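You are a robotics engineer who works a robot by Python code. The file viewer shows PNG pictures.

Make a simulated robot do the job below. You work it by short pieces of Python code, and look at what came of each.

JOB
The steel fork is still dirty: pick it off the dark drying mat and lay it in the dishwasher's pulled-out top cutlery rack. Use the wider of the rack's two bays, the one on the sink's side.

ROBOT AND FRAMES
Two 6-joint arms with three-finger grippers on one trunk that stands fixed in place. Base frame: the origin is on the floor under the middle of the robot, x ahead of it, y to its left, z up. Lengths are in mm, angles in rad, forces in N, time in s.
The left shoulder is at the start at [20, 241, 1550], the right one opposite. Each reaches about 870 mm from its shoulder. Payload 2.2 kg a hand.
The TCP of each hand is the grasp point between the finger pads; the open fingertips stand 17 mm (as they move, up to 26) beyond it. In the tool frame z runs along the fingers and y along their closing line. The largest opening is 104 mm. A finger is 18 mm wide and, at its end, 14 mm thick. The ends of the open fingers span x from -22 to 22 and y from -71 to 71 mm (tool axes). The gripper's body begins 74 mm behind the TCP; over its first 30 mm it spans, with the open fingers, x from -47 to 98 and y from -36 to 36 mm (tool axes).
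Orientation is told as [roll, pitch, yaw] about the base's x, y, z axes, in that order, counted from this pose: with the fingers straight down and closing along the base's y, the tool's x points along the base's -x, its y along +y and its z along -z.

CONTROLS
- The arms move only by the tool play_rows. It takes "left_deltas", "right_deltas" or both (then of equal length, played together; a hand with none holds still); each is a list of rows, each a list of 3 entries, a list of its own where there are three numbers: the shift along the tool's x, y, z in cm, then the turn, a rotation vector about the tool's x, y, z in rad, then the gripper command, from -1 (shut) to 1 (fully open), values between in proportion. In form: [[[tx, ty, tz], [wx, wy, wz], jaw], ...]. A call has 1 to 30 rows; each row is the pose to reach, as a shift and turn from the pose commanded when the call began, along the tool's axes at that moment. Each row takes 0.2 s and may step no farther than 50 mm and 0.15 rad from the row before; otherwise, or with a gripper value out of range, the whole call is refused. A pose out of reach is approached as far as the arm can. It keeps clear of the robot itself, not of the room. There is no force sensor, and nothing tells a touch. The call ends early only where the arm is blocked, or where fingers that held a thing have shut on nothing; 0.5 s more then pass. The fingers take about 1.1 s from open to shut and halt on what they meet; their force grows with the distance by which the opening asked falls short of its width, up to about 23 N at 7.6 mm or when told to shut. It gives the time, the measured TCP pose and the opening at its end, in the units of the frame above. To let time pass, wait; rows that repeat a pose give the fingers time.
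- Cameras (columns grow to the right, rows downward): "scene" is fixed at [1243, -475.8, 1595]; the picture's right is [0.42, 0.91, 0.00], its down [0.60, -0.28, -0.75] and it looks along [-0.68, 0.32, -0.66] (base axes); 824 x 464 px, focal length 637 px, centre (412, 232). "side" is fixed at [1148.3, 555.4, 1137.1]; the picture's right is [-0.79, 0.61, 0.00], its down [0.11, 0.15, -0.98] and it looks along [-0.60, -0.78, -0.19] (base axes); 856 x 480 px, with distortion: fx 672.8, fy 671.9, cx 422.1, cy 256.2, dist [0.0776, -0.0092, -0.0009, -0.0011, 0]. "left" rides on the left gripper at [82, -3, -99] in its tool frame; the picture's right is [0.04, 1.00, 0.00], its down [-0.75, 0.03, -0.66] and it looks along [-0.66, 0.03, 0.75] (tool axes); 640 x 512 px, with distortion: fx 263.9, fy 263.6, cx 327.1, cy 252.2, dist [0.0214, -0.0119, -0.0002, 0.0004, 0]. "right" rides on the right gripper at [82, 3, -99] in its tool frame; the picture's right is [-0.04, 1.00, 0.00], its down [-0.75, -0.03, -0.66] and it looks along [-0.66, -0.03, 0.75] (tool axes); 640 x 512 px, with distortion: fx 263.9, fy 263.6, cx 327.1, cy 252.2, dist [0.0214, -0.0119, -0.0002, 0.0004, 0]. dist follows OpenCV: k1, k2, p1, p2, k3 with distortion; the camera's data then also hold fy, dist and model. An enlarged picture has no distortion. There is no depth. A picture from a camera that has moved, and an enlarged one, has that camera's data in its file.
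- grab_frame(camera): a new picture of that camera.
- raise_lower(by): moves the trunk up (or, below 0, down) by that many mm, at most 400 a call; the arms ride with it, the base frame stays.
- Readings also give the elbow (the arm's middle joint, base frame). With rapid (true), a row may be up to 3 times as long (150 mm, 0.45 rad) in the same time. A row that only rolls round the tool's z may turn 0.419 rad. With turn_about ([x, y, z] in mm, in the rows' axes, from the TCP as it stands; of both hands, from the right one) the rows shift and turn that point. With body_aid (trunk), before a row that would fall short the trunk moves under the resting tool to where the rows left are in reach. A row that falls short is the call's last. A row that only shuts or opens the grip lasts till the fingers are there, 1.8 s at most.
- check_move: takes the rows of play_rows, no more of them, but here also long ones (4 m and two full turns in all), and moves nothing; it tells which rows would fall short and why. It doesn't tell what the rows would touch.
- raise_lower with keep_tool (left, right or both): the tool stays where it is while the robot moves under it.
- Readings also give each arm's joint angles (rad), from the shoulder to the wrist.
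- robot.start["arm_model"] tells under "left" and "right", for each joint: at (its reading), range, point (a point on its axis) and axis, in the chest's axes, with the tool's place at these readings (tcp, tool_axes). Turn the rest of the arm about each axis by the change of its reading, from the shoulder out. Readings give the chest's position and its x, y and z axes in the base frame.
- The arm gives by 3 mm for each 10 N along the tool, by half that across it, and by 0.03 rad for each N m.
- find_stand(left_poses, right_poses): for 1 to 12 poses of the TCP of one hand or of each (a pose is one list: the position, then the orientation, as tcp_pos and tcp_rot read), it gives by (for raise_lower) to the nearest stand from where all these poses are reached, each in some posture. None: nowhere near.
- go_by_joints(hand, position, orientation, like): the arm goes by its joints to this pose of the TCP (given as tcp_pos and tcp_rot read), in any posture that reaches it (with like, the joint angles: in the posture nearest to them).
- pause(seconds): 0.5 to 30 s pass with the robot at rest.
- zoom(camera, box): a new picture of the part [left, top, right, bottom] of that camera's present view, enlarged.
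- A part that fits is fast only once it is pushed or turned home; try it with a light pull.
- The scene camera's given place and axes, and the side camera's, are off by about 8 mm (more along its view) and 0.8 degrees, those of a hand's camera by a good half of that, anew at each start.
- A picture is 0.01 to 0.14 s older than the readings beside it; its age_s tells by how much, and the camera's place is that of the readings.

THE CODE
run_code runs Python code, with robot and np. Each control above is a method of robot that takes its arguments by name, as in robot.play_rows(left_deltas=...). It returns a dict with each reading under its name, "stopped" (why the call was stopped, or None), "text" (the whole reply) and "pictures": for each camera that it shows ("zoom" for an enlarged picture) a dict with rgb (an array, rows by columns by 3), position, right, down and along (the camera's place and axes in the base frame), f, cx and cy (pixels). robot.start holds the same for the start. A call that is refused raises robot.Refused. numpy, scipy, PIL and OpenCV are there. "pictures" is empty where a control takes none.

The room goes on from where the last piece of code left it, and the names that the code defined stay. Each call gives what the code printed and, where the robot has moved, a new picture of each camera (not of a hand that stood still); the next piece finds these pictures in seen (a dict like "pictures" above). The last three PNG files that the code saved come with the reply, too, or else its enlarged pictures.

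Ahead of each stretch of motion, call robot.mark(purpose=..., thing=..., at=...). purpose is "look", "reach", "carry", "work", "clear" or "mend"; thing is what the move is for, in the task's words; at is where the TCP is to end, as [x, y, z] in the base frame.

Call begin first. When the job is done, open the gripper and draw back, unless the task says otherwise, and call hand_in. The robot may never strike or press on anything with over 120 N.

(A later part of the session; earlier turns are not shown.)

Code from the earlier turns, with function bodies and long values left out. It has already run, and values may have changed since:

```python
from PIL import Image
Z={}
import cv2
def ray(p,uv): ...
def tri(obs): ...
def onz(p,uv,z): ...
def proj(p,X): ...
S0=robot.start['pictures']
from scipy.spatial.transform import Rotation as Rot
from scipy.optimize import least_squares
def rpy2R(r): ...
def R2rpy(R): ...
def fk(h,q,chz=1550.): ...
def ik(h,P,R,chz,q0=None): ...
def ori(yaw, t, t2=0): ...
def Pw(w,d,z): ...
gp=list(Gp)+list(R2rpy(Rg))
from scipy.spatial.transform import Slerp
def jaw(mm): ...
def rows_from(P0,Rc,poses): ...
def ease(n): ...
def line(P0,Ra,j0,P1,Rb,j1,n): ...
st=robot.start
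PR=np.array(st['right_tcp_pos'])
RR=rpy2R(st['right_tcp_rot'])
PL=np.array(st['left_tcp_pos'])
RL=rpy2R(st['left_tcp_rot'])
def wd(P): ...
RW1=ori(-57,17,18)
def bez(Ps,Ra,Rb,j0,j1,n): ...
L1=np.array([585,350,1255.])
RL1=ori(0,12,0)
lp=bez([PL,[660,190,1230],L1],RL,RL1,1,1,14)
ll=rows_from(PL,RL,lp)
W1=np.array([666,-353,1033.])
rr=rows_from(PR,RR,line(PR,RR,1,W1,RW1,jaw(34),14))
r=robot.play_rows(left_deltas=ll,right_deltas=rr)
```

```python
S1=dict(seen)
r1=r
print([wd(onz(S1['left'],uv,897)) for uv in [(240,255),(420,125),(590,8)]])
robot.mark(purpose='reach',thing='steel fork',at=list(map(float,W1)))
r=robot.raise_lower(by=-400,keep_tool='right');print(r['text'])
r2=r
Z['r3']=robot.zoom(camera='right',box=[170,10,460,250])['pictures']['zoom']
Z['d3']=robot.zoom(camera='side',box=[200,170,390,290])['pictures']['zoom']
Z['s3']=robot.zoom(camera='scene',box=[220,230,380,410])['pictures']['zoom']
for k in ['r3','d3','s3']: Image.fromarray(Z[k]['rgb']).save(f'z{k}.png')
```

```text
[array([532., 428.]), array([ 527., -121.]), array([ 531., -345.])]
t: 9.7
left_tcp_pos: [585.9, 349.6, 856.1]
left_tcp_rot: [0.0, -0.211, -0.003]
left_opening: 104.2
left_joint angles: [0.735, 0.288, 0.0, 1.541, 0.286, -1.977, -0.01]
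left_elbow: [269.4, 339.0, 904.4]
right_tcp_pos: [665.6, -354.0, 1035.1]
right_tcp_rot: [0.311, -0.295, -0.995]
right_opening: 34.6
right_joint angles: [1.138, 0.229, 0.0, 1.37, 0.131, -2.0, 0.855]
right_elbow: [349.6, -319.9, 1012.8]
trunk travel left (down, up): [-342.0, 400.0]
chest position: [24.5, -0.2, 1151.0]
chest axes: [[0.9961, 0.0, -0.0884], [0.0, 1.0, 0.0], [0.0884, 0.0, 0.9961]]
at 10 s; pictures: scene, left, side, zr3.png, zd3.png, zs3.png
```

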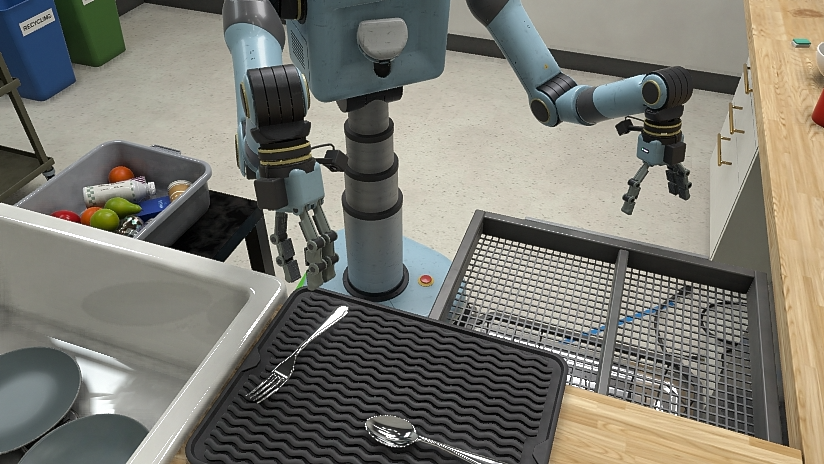

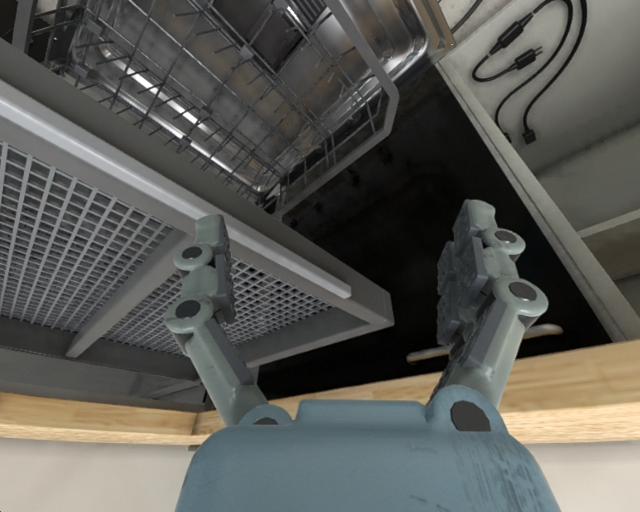

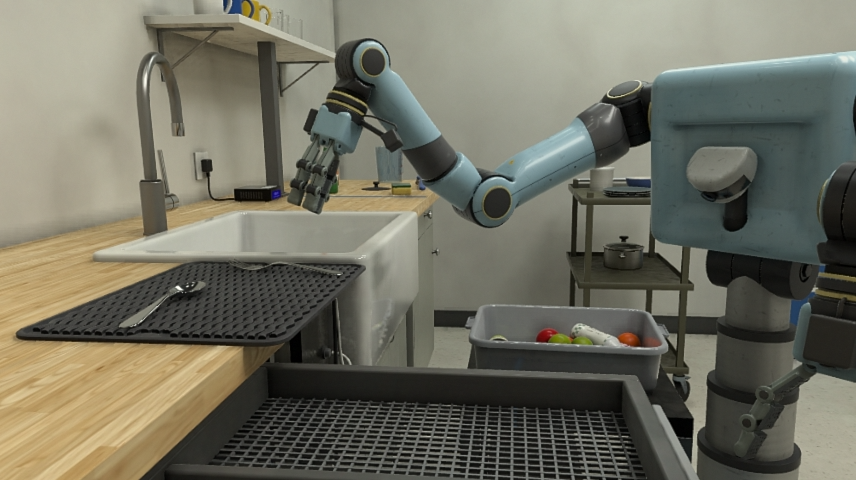

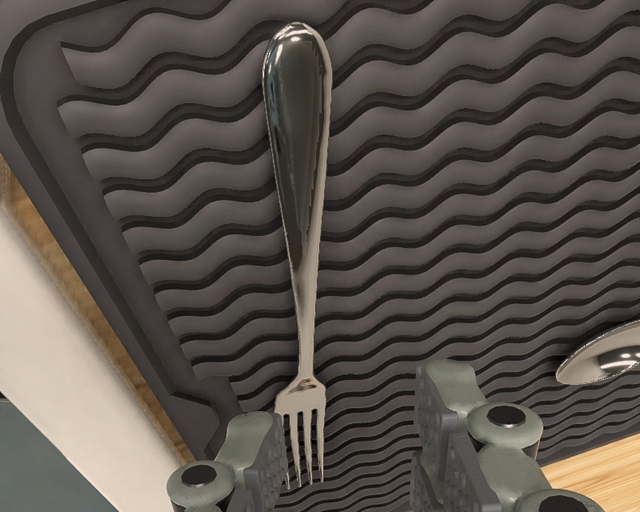

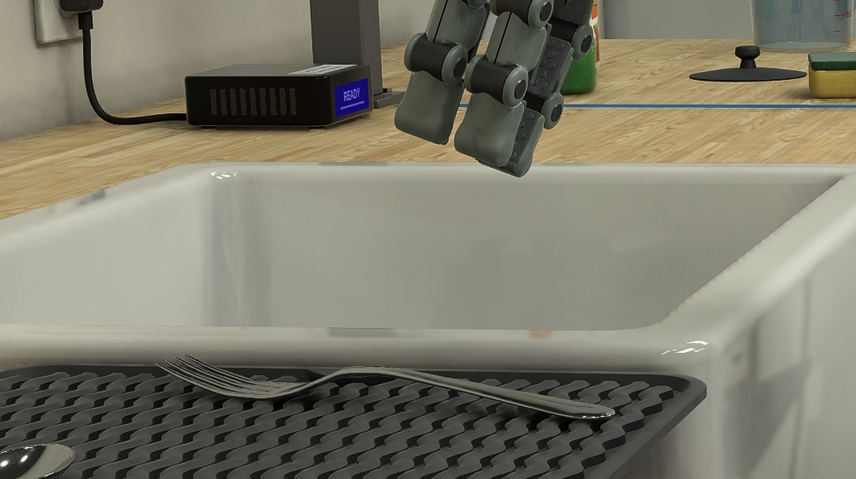

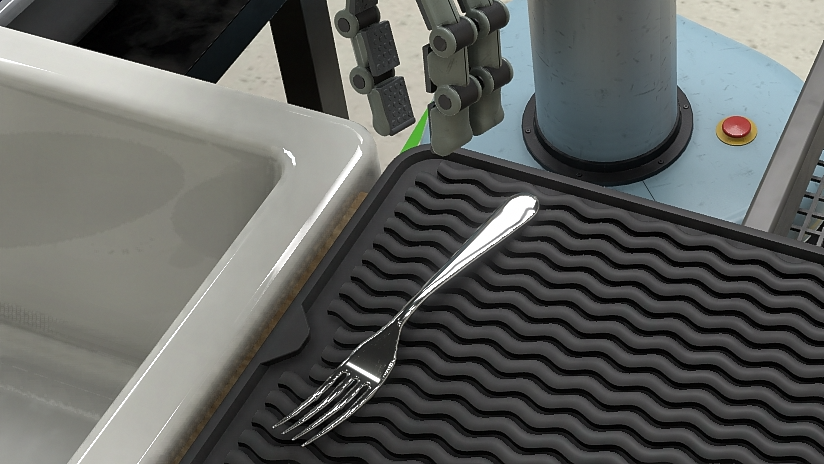

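```python
camof={'s':'scene','s2':'scene','s3':'scene','g2':'scene','d':'side','d2':'side','d3':'side','g1':'side','l':'left','l2':'left','r':'right','r3':'right','g3':'right'}
cams=['scene','side','left','right']
def corr(p,c):
    B=np.array([p['right'],p['down'],p['along']]).T
    B2=B@Rot.from_rotvec(c[3:]).as_matrix()
    q={k:v for k,v in p.items()};q['position']=np.array(p['position'])+B@c[:3];q['right'],q['down'],q['along']=B2.T
    return q
WP={'end':dict(s=(566,86),d=(666,257),l=(416,120),r=(527,152),r3=(297,23)),
't1':dict(s=(232,385),d=(120,183),l=(67,407),r=(60,371),r3=(289,490)),
't4':dict(s=(271,407),d=(82,195),l=(128,448),r=(89,396),r3=(322,482)),
'c1':dict(s2=(235,33),d2=(724,282)),'c2':dict(s2=(727,139),l2=(604,320)),
'dv':dict(s2=(486,101),l2=(500,174),d2=(768,452)),
'fl':dict(s2=(244,75),d2=(703,335)),'cc':dict(s2=(785,440),l2=(328,505))}
T0=(np.array(st['right_tcp_pos']),rpy2R(st['right_tcp_rot']));T2=(np.array(r2['right_tcp_pos']),rpy2R(r2['right_tcp_rot']))
TP=[('g1',T0,(-9,-52,0),0,(216,438)),('g1',T0,(9,-52,0),0,(264,437)),('g1',T0,(-22,53,0),0,(399,438)),('g1',T0,(22,54,0),0,(517,436)),
('g2',T0,(-9,-52,0),0,(216,414)),('g2',T0,(-22,52,0),0,(627,343)),('g3',T0,(22,52,0),0,(506,104)),('g3',T0,(9,-52,0),0,(105,154)),
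('d3',T2,(9,-17.3,0),1,(522,177)),('s3',T2,(-9,-17.3,0),1,(392,135)),('s3',T2,(9,-17.3,0),1,(415,121)),('r3',T2,(22,17.3,0),1,(422,362)),('r3',T2,(9,-17.3,0),1,(276,413))]
def BA():
    names=list(WP)
    x0=np.r_[np.zeros(24),17,25,np.concatenate([tri([(Z[k],uv) for k,uv in WP[n].items()])[0] for n in names])]
    def res(x,show=False):
        C={c:x[6*i:6*i+6] for i,c in enumerate(cams)};out=[]
        for c in cams:
            s=1 if c in('scene','side') else .55
            out+=list(C[c][:3]/(np.array([5,5,8])*s))+list(C[c][3:]/(.009*s))
        out+=[(x[24]-17)/.4,(x[25]-25.5)/1]
        def e(k,X,uv,sg,n):
            p=corr(Z[k],C[camof[k]]);dist=(X-p['position'])@p['along']
            v=(proj(p,X)-uv)*dist/p['f']
            if show: print(n,k,v.round(1))
            return list(v/sg)
        for i,n in enumerate(names):
            for k,uv in WP[n].items(): out+=e(k,x[26+3*i:29+3*i],uv,.4 if n[0]=='t' else 1. if n=='end' else 2,n)
        for k,T,p,zi,uv in TP: out+=e(k,T[0]+T[1]@(np.array(p)+[0,0,x[24+zi]]),uv,.6 if camof[k]=='right' else 1.1,'tool')
        return np.array(out)
    s=least_squares(res,x0,x_scale='jac',loss='soft_l1',f_scale=2);res(s.x,True)
    return {c:s.x[6*i:6*i+6] for i,c in enumerate(cams)},{n:s.x[26+3*i:29+3*i].round(1) for i,n in enumerate(names)},s.x[24:26]
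C,X,tips=BA()
np.set_printoptions(suppress=True,precision=3)
print(C,X,tips)
```

```text
end s [-0.4 -0.2]
end d [-1.2  0.6]
end l [-1.3  3.1]
end r [0.3 0.1]
end r3 [-1.1 -5. ]
t1 s [ 0.2 -0.2]
t1 d [-0.2  0. ]
t1 l [ 0.1 -0. ]
t1 r [-0.2  0.1]
t1 r3 [-0.2  0. ]
t4 s [-0.1  0.3]
t4 d [ 0.4 -0. ]
t4 l [-0.  -0.4]
t4 r [-0.1  0.1]
t4 r3 [0.6 0.1]
c1 s2 [ 0.  -0.7]
c1 d2 [-0.4  0.5]
c2 s2 [ 2.1 -1.7]
c2 l2 [-2.  -1.7]
dv s2 [ 0.2 -0.1]
dv l2 [-1.1  0.1]
dv d2 [ 1.  -0.2]
fl s2 [-0.  -0.3]
fl d2 [-0.2  0.2]
cc s2 [-5.4  2. ]
cc l2 [4.3 3.2]
tool g1 [ 6.4 -0.1]
tool g1 [ 5.5 -0.1]
tool g1 [-1.9  0. ]
tool g1 [-2.7 -0.2]
tool g2 [ 4.5 -2.6]
tool g2 [-12.    0.1]
tool g3 [-4.5 -0.5]
tool g3 [3.9 0.2]
tool d3 [-2.6 -0.6]
tool s3 [-0.   0.7]
tool s3 [0.2 0.9]
tool r3 [ 0.5 -0.5]
tool r3 [-0.2  0.6]
{'scene': array([-2.494, 11.72 , -1.154,  0.014,  0.005,  0.01 ]), 'side': array([-13.456,   0.792,   6.458,  -0.002,   0.006,   0.018]), 'left': array([-7.942, -3.039,  2.163,  0.001, -0.005,  0.002]), 'right': array([ 0.573, -4.795,  6.025, -0.021, -0.003, -0.003])} {'end': array([ 654.1, -301.4,  920.6]), 't1': array([ 749.2, -467.9,  931.6]), 't4': array([ 765. , -457.9,  931.4]), 'c1': array([426.4,  49.8, 808.7]), 'c2': array([797.8, 421.4, 807.2]), 'dv': array([643.3, 235.1, 805.7]), 'fl': array([453.5,  49.3, 765.4]), 'cc': array([1081.6,  105.5,  890. ])} [16.764 24.646]
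at 10 s; pictures: none, as the robot has not moved
```

```python
TP=[(k,T,(p[0],np.sign(p[1])*59,0) if zi==0 else (p[0],np.sign(p[1])*18,0),zi,uv) for k,T,p,zi,uv in TP]
WP.pop('cc',None)
C,X,tips=BA();print(C,X,tips)
Z['d4']=robot.zoom(camera='side',box=[240,245,350,290])['pictures']['zoom']
Z['s4']=robot.zoom(camera='scene',box=[280,295,370,365])['pictures']['zoom']
Z['r4']=robot.zoom(camera='right',box=[250,160,400,270])['pictures']['zoom']
for k in ['d4','s4','r4']: Image.fromarray(np.uint8(255*(Z[k]['rgb']/255.)**.7)).save(f'z{k}.png')
```

```text
end s [ 0.3 -0.7]
end d [-0.6  0.5]
end l [-0.8  2.3]
end r [-0.4 -0. ]
end r3 [-1.  -1.6]
t1 s [ 0.1 -0.3]
t1 d [-0.2  0.1]
t1 l [0. 0.]
t1 r [-0.2  0. ]
t1 r3 [-0.1 -0.1]
t4 s [-0.2  0.2]
t4 d [0.4 0. ]
t4 l [ 0.  -0.3]
t4 r [-0.   0.1]
t4 r3 [0.4 0.1]
c1 s2 [ 0.  -1.1]
c1 d2 [-0.6  0.8]
c2 s2 [ 0.3 -0.2]
c2 l2 [-0.3 -0.3]
dv s2 [0.2 1.1]
dv l2 [ 0.2 -0.2]
dv d2 [ 0.3 -0.8]
fl s2 [ 0.  -0.7]
fl d2 [-0.5  0.6]
tool g1 [ 1.9 -0.2]
tool g1 [ 0.8 -0.2]
tool g1 [0.3 0. ]
tool g1 [-1.1 -0.2]
tool g2 [ 1.2 -0.4]
tool g2 [-2.3 -0.2]
tool g3 [-0.8 -0.5]
tool g3 [ 0.4 -0. ]
tool d3 [-3.1 -1.4]
tool s3 [0.4 1. ]
tool s3 [0.5 1.3]
tool r3 [ 0.3 -0.1]
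tool r3 [0.2 0.5]
{'scene': array([ -1.564,   3.213, -10.318,   0.006,   0.005,   0.001]), 'side': array([-8.134,  1.477, -1.182, -0.003,  0.002,  0.017]), 'left': array([-5.437, -1.495,  0.724,  0.005, -0.005,  0.004]), 'right': array([ 0.56 , -1.977, -1.301, -0.01 , -0.004, -0.003])} {'end': array([ 652.8, -300.2,  919. ]), 't1': array([ 749.4, -469.1,  929.5]), 't4': array([ 765.4, -458.9,  929.4]), 'c1': array([422.8,  52.8, 806. ]), 'c2': array([797.6, 425.9, 809.9]), 'dv': array([642.1, 240.5, 804.7]), 'fl': array([450.5,  52.5, 762.5])} [16.857 24.842]
at 10 s; pictures: zd4.png, zs4.png, zr4.png
```

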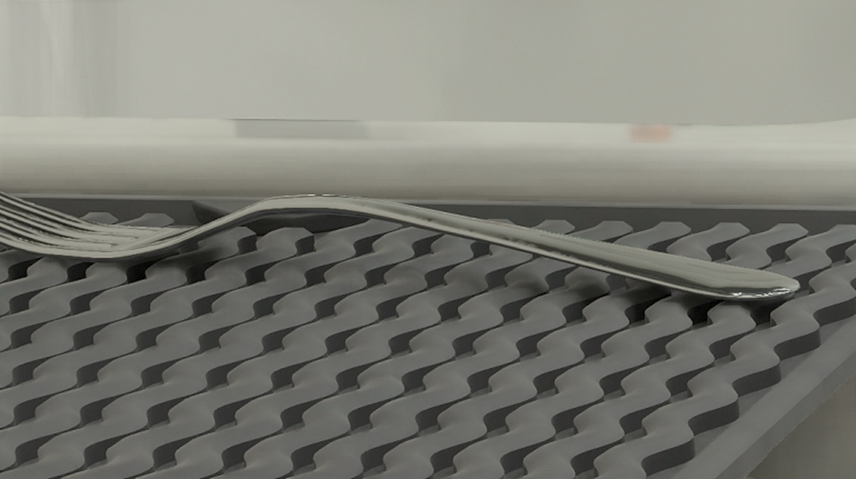

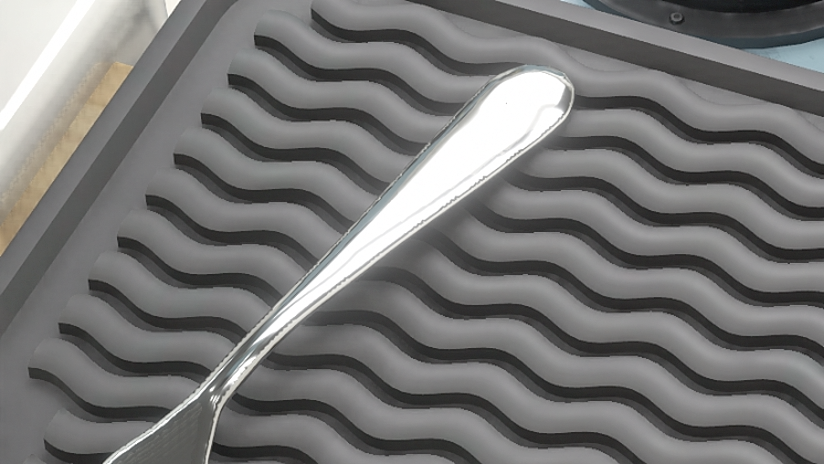

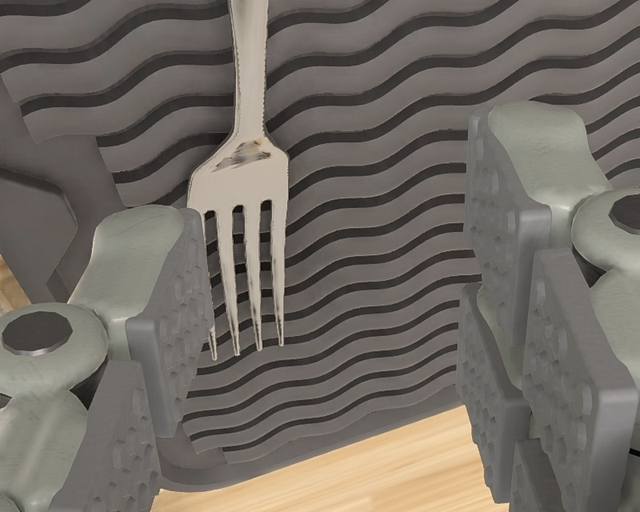

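```python
E=X['end'];Tn=(X['t1']+X['t4'])/2
u=Tn-E;u[2]=0;Lf=np.linalg.norm(u);u/=Lf;nrm=np.array([-u[1],u[0],0]);print(Lf,np.degrees(np.arctan2(u[1],u[0])))
def onplane(p,uv,off=0):
    o,d=ray(p,uv);t=((E+off*nrm-o)@nrm)/(d@nrm);P=o+t*d;return np.round([(P-E)@u,P[2]],1)
pd=corr(Z['d4'],C['side'])
print('near lower edge',[onplane(pd,uv,o) for uv,o in [((740,300),9),((650,282),9),((550,258),7),((450,233),4.5),((400,221),3.5),((330,209),3),((270,213),3),((200,237),7),((110,261),12)]])
print('far top edge',[onplane(pd,uv,-o) for uv,o in [((740,268),9),((650,250),9),((550,233),7),((450,213),4.5),((400,203),3.5),((330,195),3),((270,198),3)]])
ps=corr(Z['s4'],C['scene'])
for a,b,z in [((490,80),(555,130),920),((420,153),(475,190),924),((350,232),(385,257),928),((295,293),(315,308),931),((240,350),(257,364),932)]:
    A=onz(ps,a,z)-E;B=onz(ps,b,z)-E;print(np.round([A@u,A@nrm,B@u,B@nrm],1))
# ridge end corners for the mat height
pr=corr(Z['r3'],C['right'])
print(tri([(ps,(254,33)),(pr,(57,105))]),tri([(ps,(228,72)),(pr,(84,153))]),tri([(ps,(201,111)),(pr,(104,194))]))
```

```text
194.3491703095231 -57.43836456483584
near lower edge [array([  7. , 918.3]), array([ 25.9, 920.7]), array([ 48.3, 923.6]), array([ 71.4, 926.7]), array([ 83. , 928.2]), array([ 98.8, 929.6]), array([112.4, 928.1]), array([126.1, 923.3]), array([143.8, 918.5])]
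far top edge [array([ 16.1, 920.2]), array([ 35.4, 922.6]), array([ 56. , 925.2]), array([ 76.5, 928.6]), array([ 87. , 930.2]), array([102.3, 931. ]), array([116. , 929.7])]
[10.6 -9.5 14.7 10.8]
[37.8 -7.  39.7  9. ]
[64.9 -3.6 66.3  6.6]
[85.1 -1.1 85.9  4.7]
[102.7  -0.6 103.7   4.5]
(array([ 608.2, -352.6,  910.5]), [array([-0.9, -1.7,  0.5]), array([ 0.9,  1.7, -0.5])]) (array([ 617.4, -361.4,  910.9]), [array([-1. , -1.8,  0.6]), array([ 1. ,  1.8, -0.6])]) (array([ 625.6, -370.2,  910.8]), [array([-0.9, -1.7,  0.6]), array([ 0.9,  1.7, -0.6])])
at 10 s; pictures: none, as the robot has not moved
```

```python
CH=np.array(r2['chest position']);CA=np.array(r2['chest axes']).T
def ik2(P,R,q0=None): return ik('right',CA.T@(np.array(P)-CH)+[0,-1,1550],CA.T@R,1550,r2['right_joint angles'] if q0 is None else q0)
H=E+85*u+1.2*nrm;H[2]=928.7
for t,t2 in [(4,0),(5,2),(6,3),(7,3)]:
    R=ori(-57.4,t,t2);P=H-17*R[:,2];print(t,t2,P,ik2(P,R),ik2(P+[0,0,40],R))
for w,d,yaw,t2 in [(110,250,-45,3),(110,250,-45,8),(110,240,-45,8),(120,240,-45,8),(110,245,-35,6)]:
    R=ori(yaw,6,t2);P=Pw(w,d,775)-17*R[:,2];print(w,d,yaw,t2,P,ik2(P,R))
Rg=ori(-57.4,6,2.5);G=H-17*Rg[:,2]
Pn=np.array(r2['right_tcp_pos']);Rn=rpy2R(r2['right_tcp_rot'])
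G1=G+[0,0,3]
n=12
path=bez([Pn,G1+[-4,2,50],G1+[0,0,35],G1],Rn,Rg,jaw(34),jaw(34),n)
sl=Slerp([0,1],Rot.from_matrix([Rn,Rg]))
path=[(p,sl(min(1,s/0.85)).as_matrix(),j) for (p,_,j),s in zip(path,ease(n))]
for p,R,j in path: print(p,ik2(p,R))
rr=rows_from(Pn,Rn,path)
print(robot.check_move(right_deltas=rr)['text'])
```

```text
4 0 [ 698.92  -370.194  945.659] (array([ 1.459,  0.182,  0.   ,  0.434, -0.015, -1.761,  0.821]), 0.0) (array([ 1.543,  0.181,  0.   ,  0.389, -0.031, -1.798,  0.815]), 0.0)
5 2 [ 698.261 -370.265  945.625] (array([ 1.381,  0.19 ,  0.   ,  0.592,  0.012, -1.805,  0.823]), 0.0) (array([ 1.456,  0.189,  0.   ,  0.566, -0.002, -1.853,  0.816]), 0.0)
6 3 [ 697.853 -370.178  945.584] (array([ 1.343,  0.192,  0.   ,  0.669,  0.019, -1.82 ,  0.826]), 0.0) (array([ 1.416,  0.191,  0.   ,  0.648,  0.005, -1.871,  0.818]), 0.0)
7 3 [ 697.695 -369.93   945.55 ] (array([ 1.326,  0.188,  0.   ,  0.702,  0.007, -1.825,  0.827]), 0.0) (array([ 1.399,  0.187,  0.   ,  0.682, -0.006, -1.876,  0.818]), 0.0)
110 250 -45 3 [668.076 -48.794 791.884] (array([ 1.128, -0.326,  0.   ,  0.577, -0.229, -1.542,  1.054]), 0.0)
110 250 -45 8 [667.043 -49.849 791.742] (array([ 1.017, -0.321,  0.   ,  0.783, -0.207, -1.56 ,  1.006]), 0.0)
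110 240 -45 8 [660.013 -42.739 791.742] (array([ 0.99 , -0.339,  0.   ,  0.826, -0.226, -1.579,  1.008]), 0.0)
120 240 -45 8 [667.123 -35.709 791.742] (array([ 1.038, -0.341,  0.   ,  0.736, -0.216, -1.538,  1.03 ]), 0.0)
110 245 -35 6 [663.978 -46.307 791.814] (array([ 1.035, -0.323,  0.   ,  0.75 , -0.198, -1.572,  0.842]), 0.0)
[ 667.247 -354.818 1032.97 ] (array([ 1.143,  0.228,  0.   ,  1.352,  0.128, -1.994,  0.852]), 0.0)
[ 671.513 -356.938 1027.324] (array([ 1.155,  0.226,  0.   ,  1.308,  0.12 , -1.983,  0.847]), 0.0)
[ 677.194 -359.761 1019.403] (array([ 1.174,  0.222,  0.   ,  1.241,  0.108, -1.968,  0.84 ]), 0.0)
[ 683.111 -362.701 1010.318] (array([ 1.201,  0.217,  0.   ,  1.158,  0.092, -1.951,  0.833]), 0.0)
[ 688.36  -365.311 1000.821] (array([ 1.232,  0.211,  0.   ,  1.065,  0.074, -1.933,  0.827]), 0.0)
[ 692.431 -367.335  991.279] (array([ 1.267,  0.205,  0.   ,  0.965,  0.056, -1.915,  0.823]), 0.0)
[ 695.195 -368.711  981.807] (array([ 1.304,  0.199,  0.   ,  0.862,  0.037, -1.895,  0.821]), 0.0)
[ 696.816 -369.518  972.503] (array([ 1.341,  0.194,  0.   ,  0.758,  0.021, -1.872,  0.821]), 0.0)
[ 697.607 -369.912  963.691] (array([ 1.378,  0.189,  0.   ,  0.656,  0.006, -1.845,  0.822]), 0.0)
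[ 697.904 -370.06   956.056] (array([ 1.37 ,  0.189,  0.   ,  0.649,  0.007, -1.832,  0.823]), 0.0)
[ 697.973 -370.095  950.634] (array([ 1.361,  0.189,  0.   ,  0.649,  0.009, -1.824,  0.824]), 0.0)
[ 697.978 -370.097  948.591] (array([ 1.357,  0.189,  0.   ,  0.65 ,  0.009, -1.821,  0.825]), 0.0)
every row is in reach
at 10 s; pictures: scene, side
```

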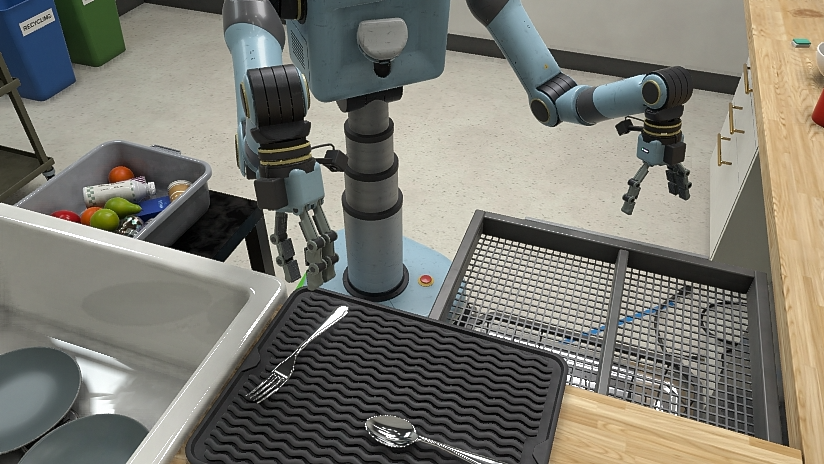

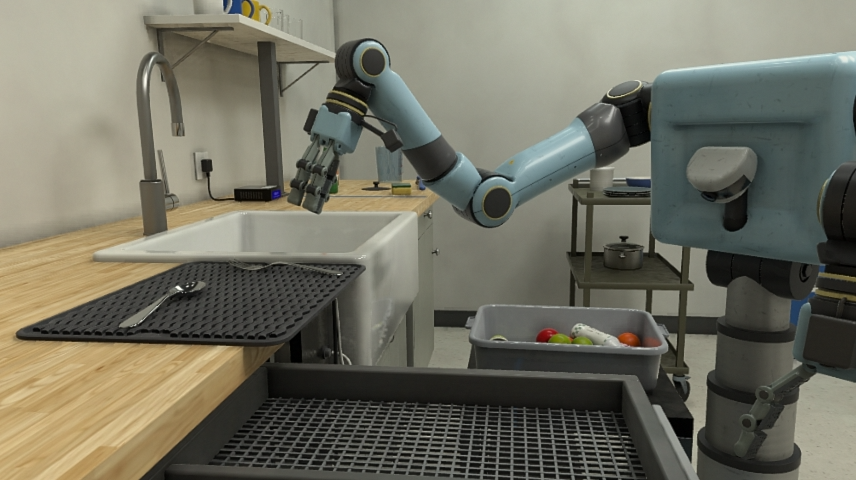

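```python
robot.mark(purpose='reach',thing='steel fork',at=list(map(float,G1)))
r=robot.play_rows(right_deltas=rr);print(r['text']);r3=r
def look(tag,boxes,g=.7):
    for c,b in boxes.items():
        k=c[:2]+tag;Z[k]=robot.zoom(camera=c,box=b)['pictures']['zoom'];camof[k]=c
        Image.fromarray(np.uint8(255*(Z[k]['rgb']/255.)**g)).save(f'z{k}.png')
look('5',dict(side=[220,220,360,295],scene=[240,290,370,410],right=[220,80,440,330]))
```

```text
t: 13.2
left_tcp_pos: [586.0, 350.5, 856.0]
left_tcp_rot: [-0.002, -0.211, -0.003]
left_opening: 104.2
left_joint angles: [0.735, 0.288, 0.0, 1.539, 0.286, -1.977, -0.01]
left_elbow: [269.4, 339.0, 904.4]
right_tcp_pos: [695.4, -370.4, 947.9]
right_tcp_rot: [0.042, -0.108, -1.0]
right_opening: 34.6
right_joint angles: [1.342, 0.19, 0.0, 0.679, 0.009, -1.834, 0.824]
right_elbow: [371.9, -305.4, 1070.5]
right joints allow a turn about the tool's z of: [2.094, -3.84]
trunk travel left (down, up): [-342.0, 400.0]
chest position: [24.6, -0.2, 1150.9]
chest axes: [[0.9961, 0.0, -0.0885], [0.0, 1.0, 0.0], [0.0885, 0.0, 0.9961]]
at 13 s; pictures: scene, right, side, zsi5.png, zsc5.png, zri5.png
```

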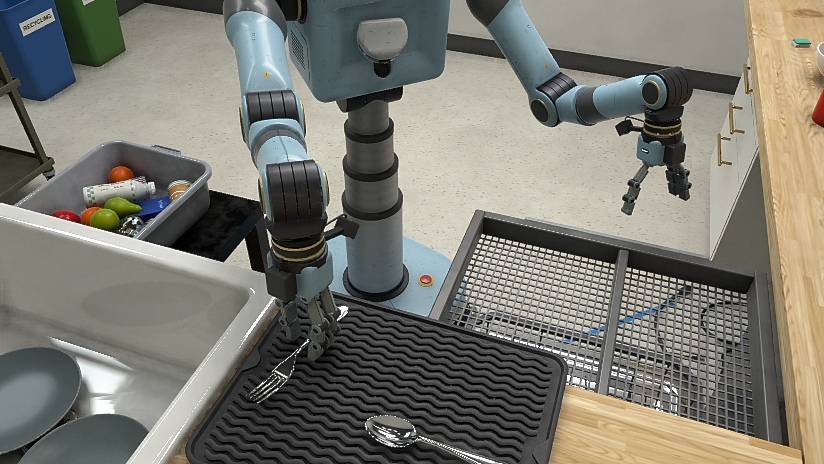

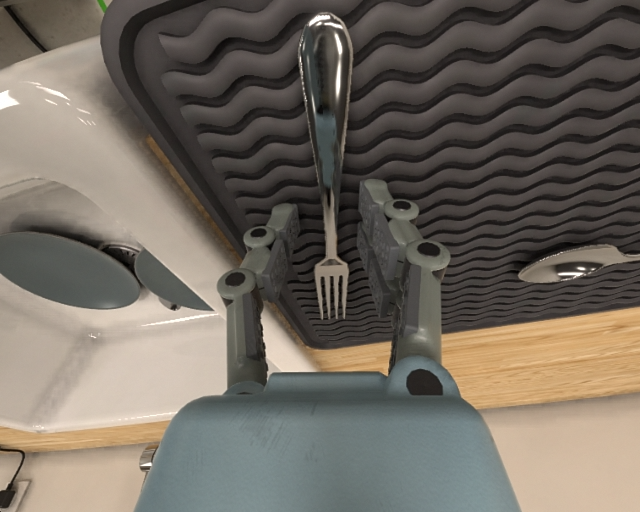

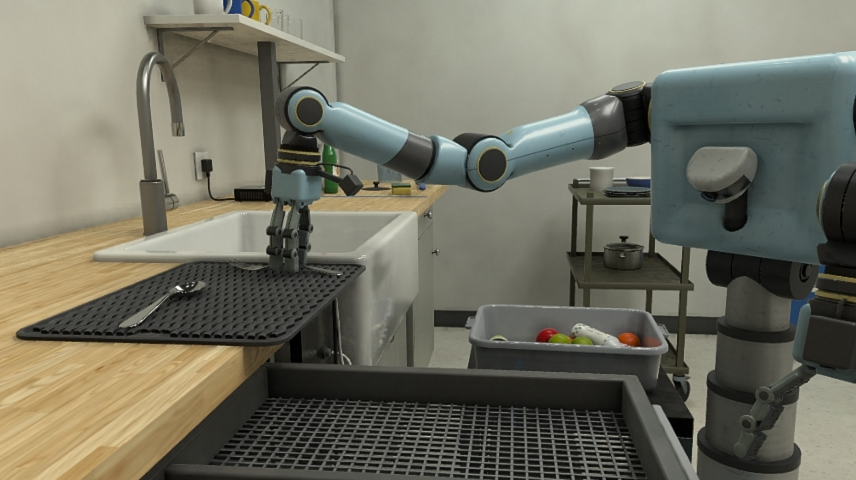

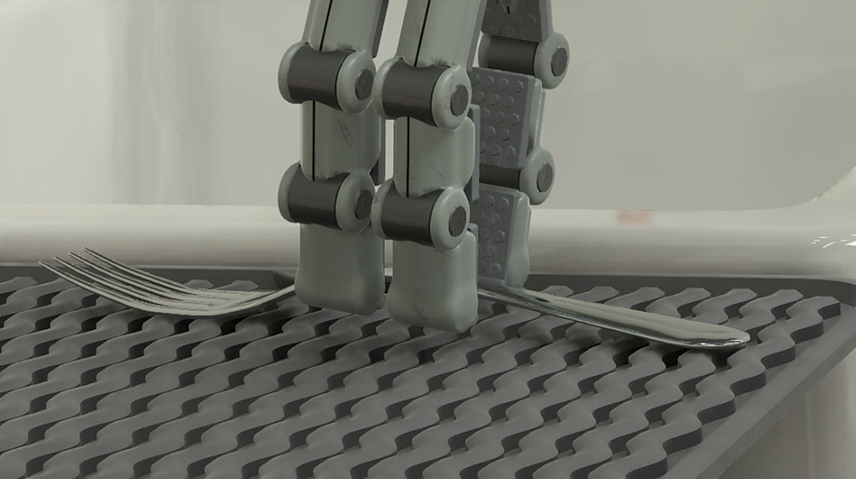

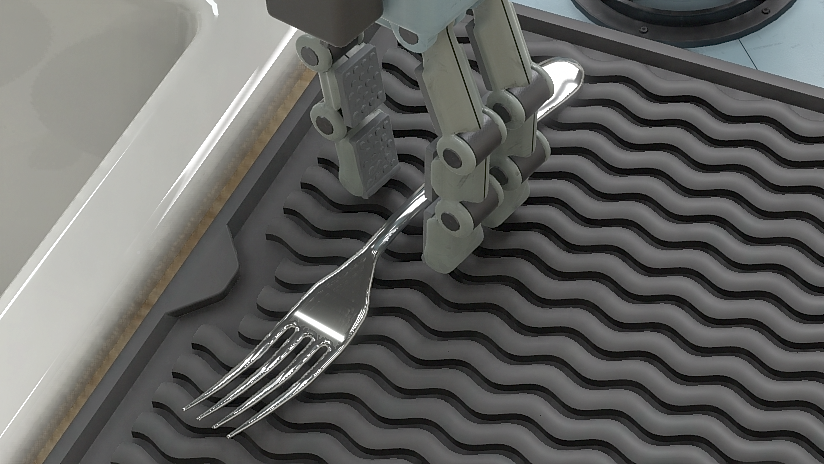

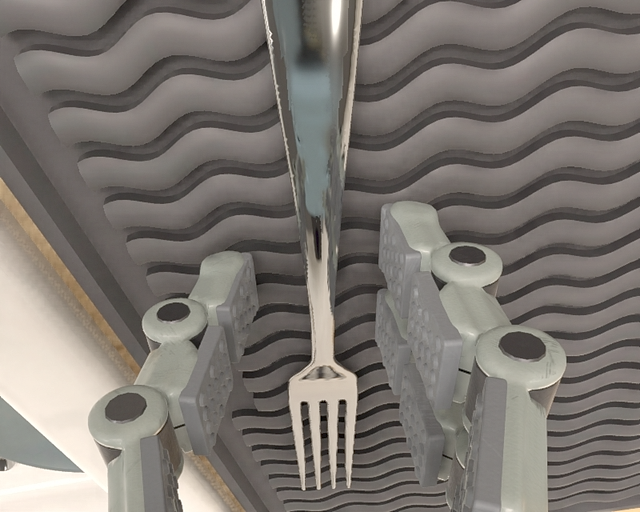

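```python
P3=np.array(r3['right_tcp_pos']);R3=rpy2R(r3['right_tcp_rot'])
for k in ['si5','sc5','ri5']:
    p=corr(Z[k],C[camof[k]]);im=np.uint8(255*(Z[k]['rgb']/255.)**.7).copy()
    for q in [(22,18,25),(4,18,25),(-4,18,25),(-22,18,25),(9,-18,25),(-9,-18,25)]:
        W=P3+R3@np.array(q);cv2.circle(im,tuple(np.int32(proj(p,W).round())),2,(255,0,0),-1)
        if k=='si5':print(q,W)
    for W in [X['t1'],X['t4'],X['end'],H]: cv2.circle(im,tuple(np.int32(proj(p,W).round())),2,(0,255,0),-1)
    Image.fromarray(im).save(f'o{k}.png')
print(R3.T@(H-P3))
```

```text
(22, 18, 25) [ 701.01  -343.908  921.448]
(4, 18, 25) [ 710.678 -358.967  923.388]
(-4, 18, 25) [ 714.976 -365.659  924.25 ]
(-22, 18, 25) [ 724.644 -380.717  926.19 ]
(9, -18, 25) [ 677.814 -374.355  921.346]
(-9, -18, 25) [ 687.483 -389.413  923.286]
[-0.828  2.254 19.514]
at 13 s; pictures: osi5.png, osc5.png, ori5.png
```

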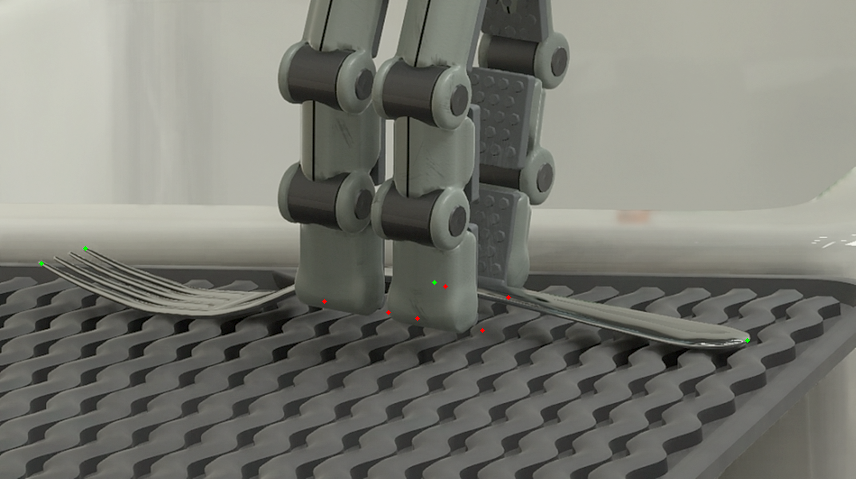

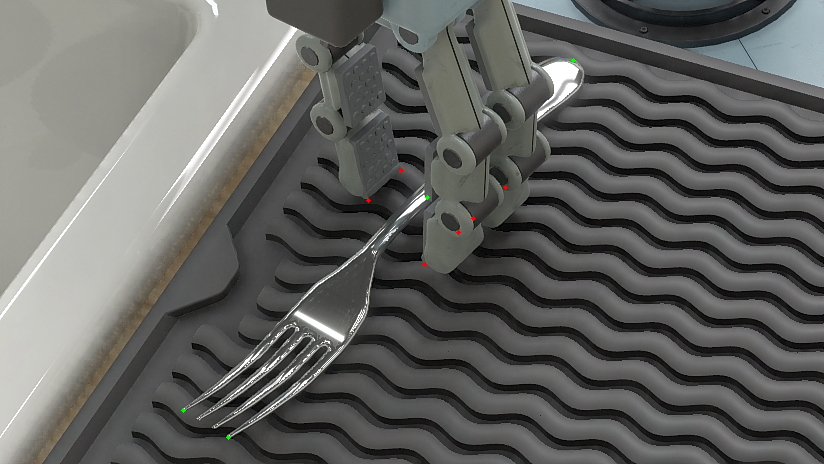

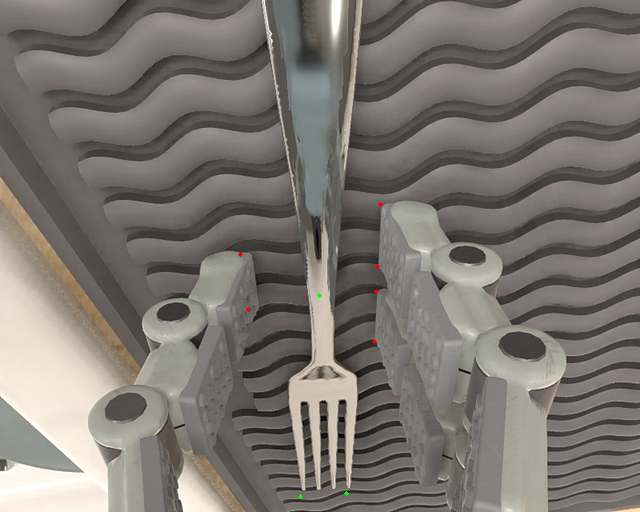

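```python
G2=P3+R3@np.array([0,2.0,0])+[0,0,-2.5]
robot.mark(purpose='reach',thing='steel fork',at=list(map(float,G2)))
rr=rows_from(P3,R3,[((P3+G2)/2,R3,jaw(26)),(G2,R3,jaw(17)),(G2,R3,-1)])
r=robot.play_rows(right_deltas=rr);print(r['text']);r4=r
look('6',dict(side=[220,220,360,295],scene=[240,290,370,410],right=[220,80,440,330]))
```

```text
t: 14.4
left_tcp_pos: [585.8, 350.7, 856.0]
left_tcp_rot: [-0.002, -0.211, -0.003]
left_opening: 104.2
left_joint angles: [0.735, 0.288, 0.0, 1.539, 0.286, -1.976, -0.01]
left_elbow: [269.4, 339.0, 904.4]
right_tcp_pos: [697.2, -368.9, 945.1]
right_tcp_rot: [0.046, -0.102, -1.0]
right_opening: 10.8
right_joint angles: [1.353, 0.188, 0.0, 0.653, 0.014, -1.817, 0.824]
right_elbow: [372.1, -308.4, 1077.1]
right joints allow a turn about the tool's z of: [2.094, -3.84]
trunk travel left (down, up): [-342.0, 400.0]
chest position: [24.4, -0.0, 1151.0]
chest axes: [[0.9961, 0.0001, -0.0883], [-0.0001, 1.0, -0.0002], [0.0883, 0.0002, 0.9961]]
at 14 s; pictures: scene, right, side, zsi6.png, zsc6.png, zri6.png
```

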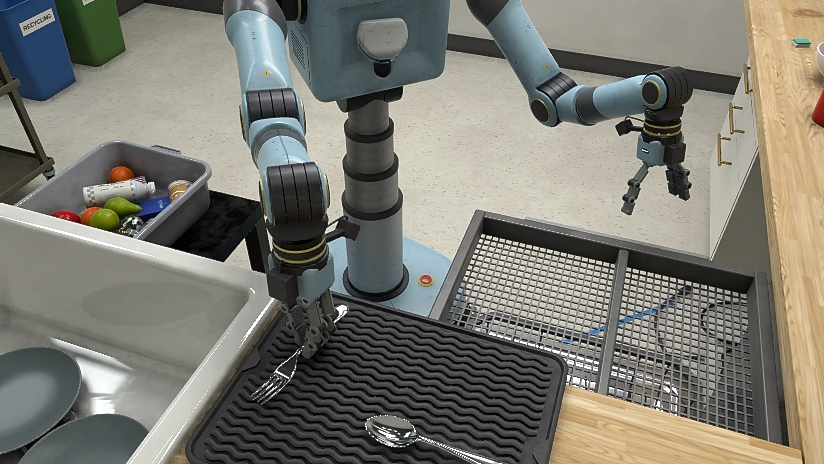

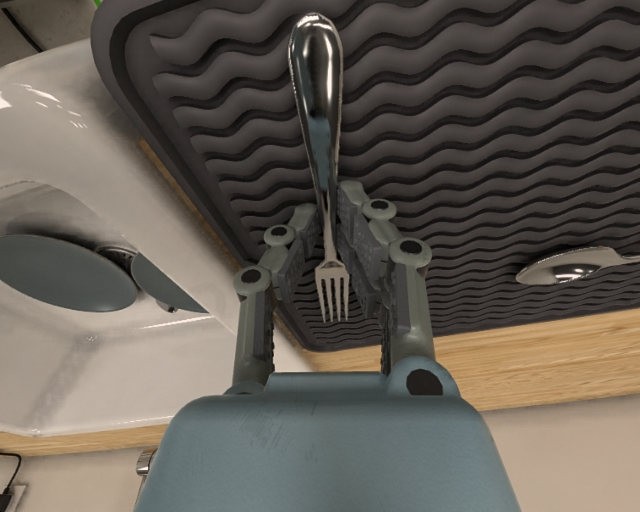

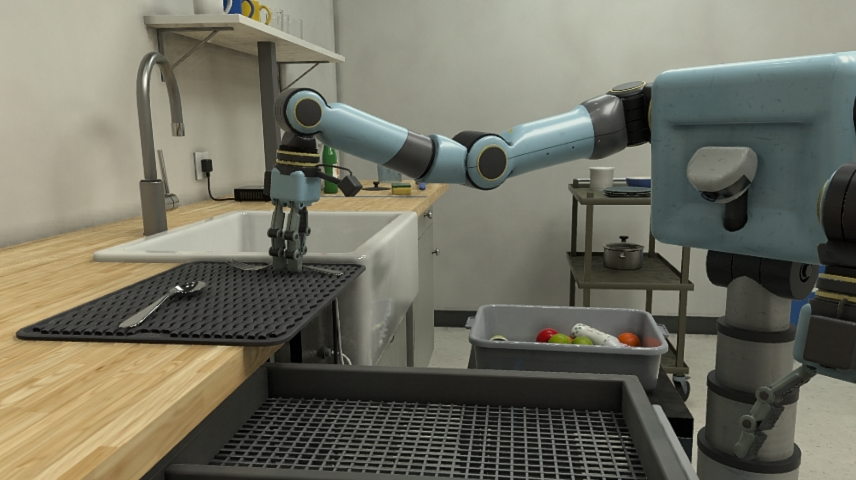

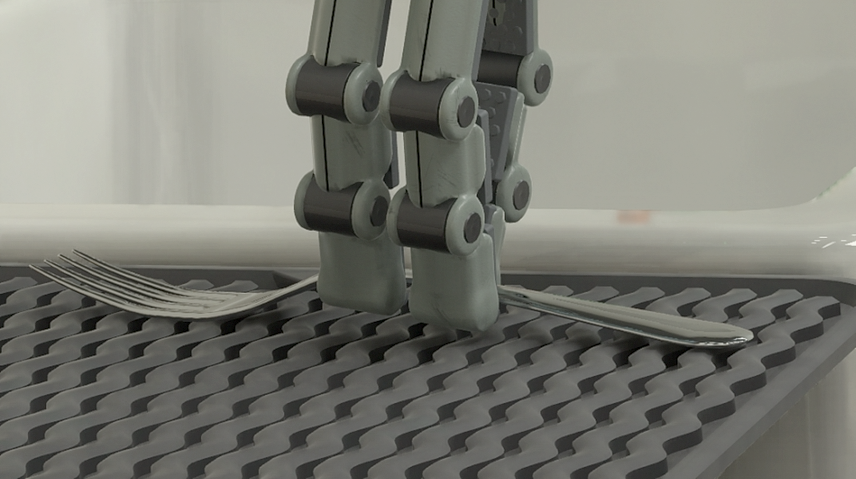

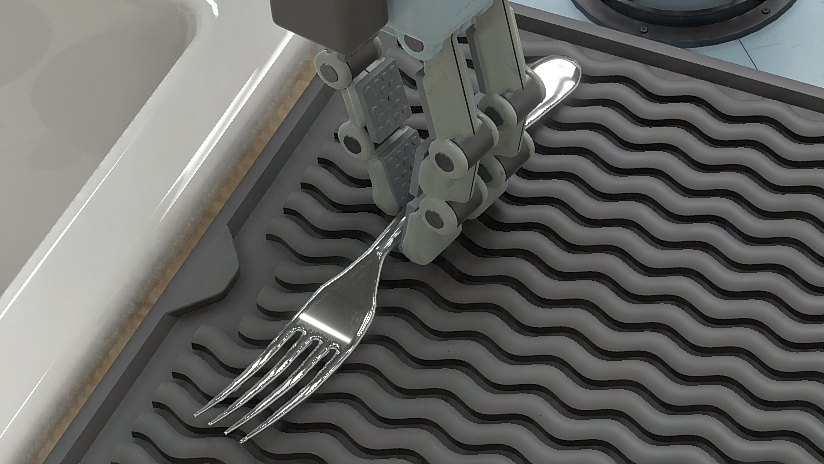

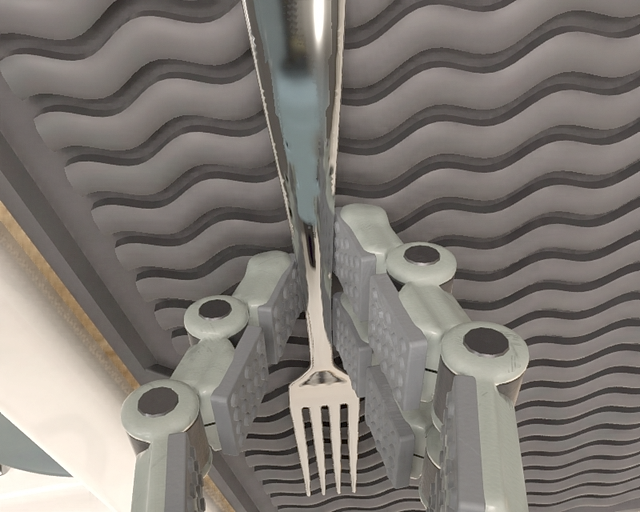

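```python
O=X['c1'][:2];ew=(X['c2']-X['c1'])[:2];ew/=np.linalg.norm(ew);ed=np.array([ew[1],-ew[0]])
def Pw(w,d,z): return np.r_[O+w*ew+d*ed,z]
def wd(P): v=np.array(P[:2])-O;return np.round([v@ew,v@ed])
P4=np.array(r4['right_tcp_pos']);R4=rpy2R(r4['right_tcp_rot'])
cz=lambda k:corr(Z[k],C[camof[k]])
t1=tri([(cz('si6'),(74,250)),(cz('sc6'),(194,415)),(cz('ri6'),(309,496))]);t4=tri([(cz('si6'),(29,265)),(cz('sc6'),(240,442)),(cz('ri6'),(354,492))])
en=tri([(cz('si6'),(753,336)),(cz('sc6'),(571,59))])
print(t1,t4,en)
FT=[R4.T@(p[0]-P4) for p in (t1,t4,en)];print(FT)
from scipy.interpolate import BSpline
def spl(Ps,n):
    Ps=np.array(Ps,float);k=3;m=len(Ps);t=np.r_[[0]*k,np.linspace(0,1,m-k+1),[1]*k]
    Q=BSpline(t,Ps,k)(np.linspace(0,1,600));L=np.r_[0,np.cumsum(np.linalg.norm(np.diff(Q,axis=0),axis=1))];L/=L[-1]
    return [np.array([np.interp(s,L,Q[:,i]) for i in range(3)]) for s in ease(n)]
Rp=ori(-45,5.8,6.5);Pp=Pw(100,245,762.5+(945.1-916));Pa=Pp+[0,0,14]
n=26
pts=spl([P4,P4+[0,0,35],P4+[-3,10,58],Pw(10,345,1005),Pw(98,232,995),Pw(100,238,900),Pa+[0,0,40],Pa],n)
sl=Slerp([0,1],Rot.from_matrix([R4,Rp]))
path=[(p,sl(np.clip((s-.07)/.6,0,1)).as_matrix(),-1) for p,s in zip(pts,ease(n))]
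for p,R,j in path:
    tt=p+R@FT[1];print(p.round(),'tine',wd(tt),tt[2].round(),ik2(p,R)[0][[1,3,5]],ik2(p,R)[1])
rr=rows_from(P4,R4,path)
print(robot.check_move(right_deltas=rr+rows_from(P4,R4,[(Pp-[0,0,5],Rp,-1)]))['text'])
```

```text
(array([ 753.8, -465.3,  929.2]), [array([-0. , -0.2,  0.9]), array([-0.7, -1.2,  0.5]), array([ 0.8,  1.4, -1.4])]) (array([ 769.5, -454.9,  928.9]), [array([ 0.3, -0.3,  1.1]), array([-0.7, -1. ,  0.5]), array([ 0.4,  1.3, -1.5])]) (array([ 651.3, -300.5,  919.2]), [array([-0.5,  0.2,  0.5]), array([ 0.5, -0.2, -0.5])])
[array([-109.499,   -5.704,   26.957]), array([-109.202,   13.094,   28.094]), array([84.566, -2.464, 17.285])]
[ 697. -369.  947.] tine [-112.  604.] 931.0 [ 0.189  0.663 -1.826] 0.0
[ 697. -369.  954.] tine [-112.  604.] 938.0 [ 0.189  0.662 -1.836] 0.0
[ 697. -368.  964.] tine [-112.  604.] 948.0 [ 0.187  0.661 -1.852] 0.0
[ 696. -365.  978.] tine [-110.  601.] 962.0 [ 0.182  0.669 -1.877] 0.0
[ 694. -353.  991.] tine [-102.  591.] 975.0 [ 0.166  0.709 -1.916] 0.0
[ 692. -334.  997.] tine [-89. 576.] 981.0 [ 0.139  0.77  -1.957] 0.0
[ 689. -312. 1001.] tine [-74. 559.] 984.0 [ 0.105  0.829 -1.991] 0.0
[ 686. -287. 1002.] tine [-56. 539.] 986.0 [ 0.065  0.861 -2.007] 2.4
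[ 682. -261. 1003.] tine [-38. 518.] 987.0 [ 0.021  0.868 -2.007] 7.1
[ 679. -233. 1004.] tine [-18. 496.] 988.0 [-0.027  0.879 -2.007] 10.7
[ 676. -204. 1003.] tine [  2. 473.] 987.0 [-0.077  0.892 -2.007] 12.9
[ 672. -174. 1003.] tine [ 23. 449.] 987.0 [-0.13   0.906 -2.007] 13.6
[ 668. -144. 1001.] tine [ 44. 425.] 985.0 [-0.183  0.923 -2.007] 12.6
[ 665. -114.  998.] tine [ 65. 401.] 982.0 [-0.237  0.944 -2.007] 9.6
[662. -85. 990.] tine [ 86. 378.] 975.0 [-0.29   0.971 -2.007] 3.9
[659. -61. 975.] tine [104. 359.] 960.0 [-0.334  0.979 -1.983] 0.0
[659. -48. 951.] tine [113. 349.] 935.0 [-0.355  0.958 -1.931] 0.0
[660. -45. 924.] tine [116. 348.] 909.0 [-0.357  0.94  -1.878] 0.0
[662. -46. 899.] tine [116. 350.] 884.0 [-0.352  0.92  -1.827] 0.0
[664. -48. 877.] tine [116. 353.] 861.0 [-0.346  0.894 -1.777] 0.0
[665. -49. 856.] tine [116. 354.] 841.0 [-0.339  0.865 -1.73 ] 0.0
[666. -50. 839.] tine [116. 355.] 824.0 [-0.334  0.837 -1.688] 0.0
[666. -50. 825.] tine [116. 356.] 810.0 [-0.33   0.811 -1.653] 0.0
[666. -50. 814.] tine [116. 356.] 799.0 [-0.327  0.79  -1.626] 0.0
[667. -50. 808.] tine [116. 356.] 793.0 [-0.326  0.776 -1.608] 0.0
[667. -50. 806.] tine [116. 356.] 790.0 [-0.325  0.771 -1.602] 0.0
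right hand would fall short: row 9, 10, 11, 12, 13, 14, 15, 16, 18, 19, 20, 21, 22, 23, 24, 25, 26, 27 (row 9: joint 5 at its end (1 is at the shoulder); short by 25.0 mm and 0.017 rad; another posture of the arm reaches the last pose; with body_aid the robot looks for a place from which the rows are in reach)
at 14 s; pictures: scene, side
```

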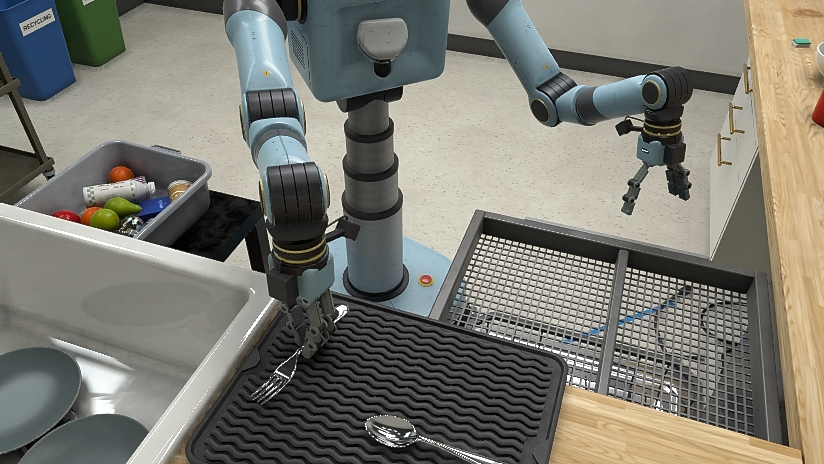

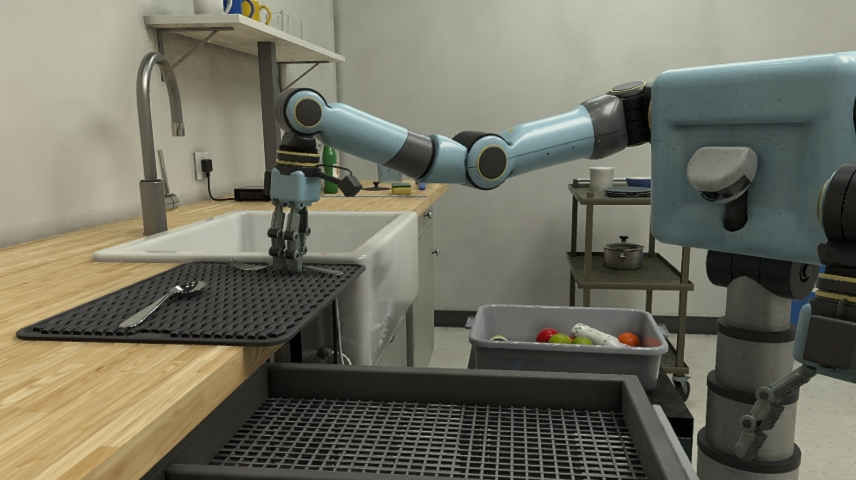

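```python
def plan(w,d,yaw,t2,n=26,show=False):
    Rp=ori(yaw,5.8,t2);Pp=Pw(w,d,762.5+(945.1-916));Pa=Pp+[0,0,14]
    pts=spl([P4,P4+[0,0,28],P4+[3,10,43],[712,-215,988],[Pp[0]+2,Pp[1]+2,985],[Pp[0],Pp[1],900],Pa+[0,0,40],Pa],n)
    sl=Slerp([0,1],Rot.from_matrix([R4,Rp]))
    path=[(p,sl(np.clip((s-.07)/.6,0,1)).as_matrix(),-1) for p,s in zip(pts,ease(n))]
    if show:
        for p,R,j in path:
            tt=p+R@FT[0];q=ik2(p,R);print(p.round(),'tine',wd(tt),tt[2].round(),q[0][[1,3,5]],q[1])
    rr=rows_from(P4,R4,path)
    print((w,d,yaw,t2),Pp.round(),[wd(Pp+Rp@f) for f in FT],ik2(Pp,Rp)[0][[0,1,3,5]],robot.check_move(right_deltas=rr+rows_from(P4,R4,[(Pp-[0,0,5],Rp,-1)]))['text'])
    return rr,Pp,Pa,Rp
for a in [(100,245,-45,5),(100,255,-45,4),(100,255,-35,5),(100,255,-25,5),(90,255,-35,5),(85,260,-45,5),(100,265,-15,5)]: plan(*a)
```

```text
(100, 245, -45, 5) [667. -50. 792.] [array([ 97., 357.]), array([116., 356.]), array([ 99., 163.])] [ 1.071 -0.323  0.684 -1.562] every row is in reach
(100, 255, -45, 4) [674. -57. 792.] [array([ 96., 367.]), array([115., 366.]), array([ 99., 173.])] [ 1.128 -0.306  0.581 -1.529] every row is in reach
(100, 255, -35, 5) [674. -57. 792.] [array([116., 366.]), array([135., 362.]), array([ 85., 174.])] [ 1.096 -0.299  0.644 -1.538] every row is in reach
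(100, 255, -25, 5) [674. -57. 792.] [array([135., 361.]), array([153., 354.]), array([ 71., 178.])] [ 1.094 -0.291  0.65  -1.54 ] every row is in reach
(90, 255, -35, 5) [666. -64. 792.] [array([106., 366.]), array([125., 362.]), array([ 75., 174.])] [ 1.043 -0.296  0.746 -1.587] every row is in reach
(85, 260, -45, 5) [666. -71. 792.] [array([ 82., 372.]), array([101., 371.]), array([ 84., 178.])] [ 1.04  -0.293  0.753 -1.595] every row is in reach
(100, 265, -15, 5) [681. -64. 792.] [array([153., 363.]), array([169., 354.]), array([ 58., 194.])] [ 1.136 -0.266  0.576 -1.509] every row is in reach
at 14 s; pictures: scene, side
```

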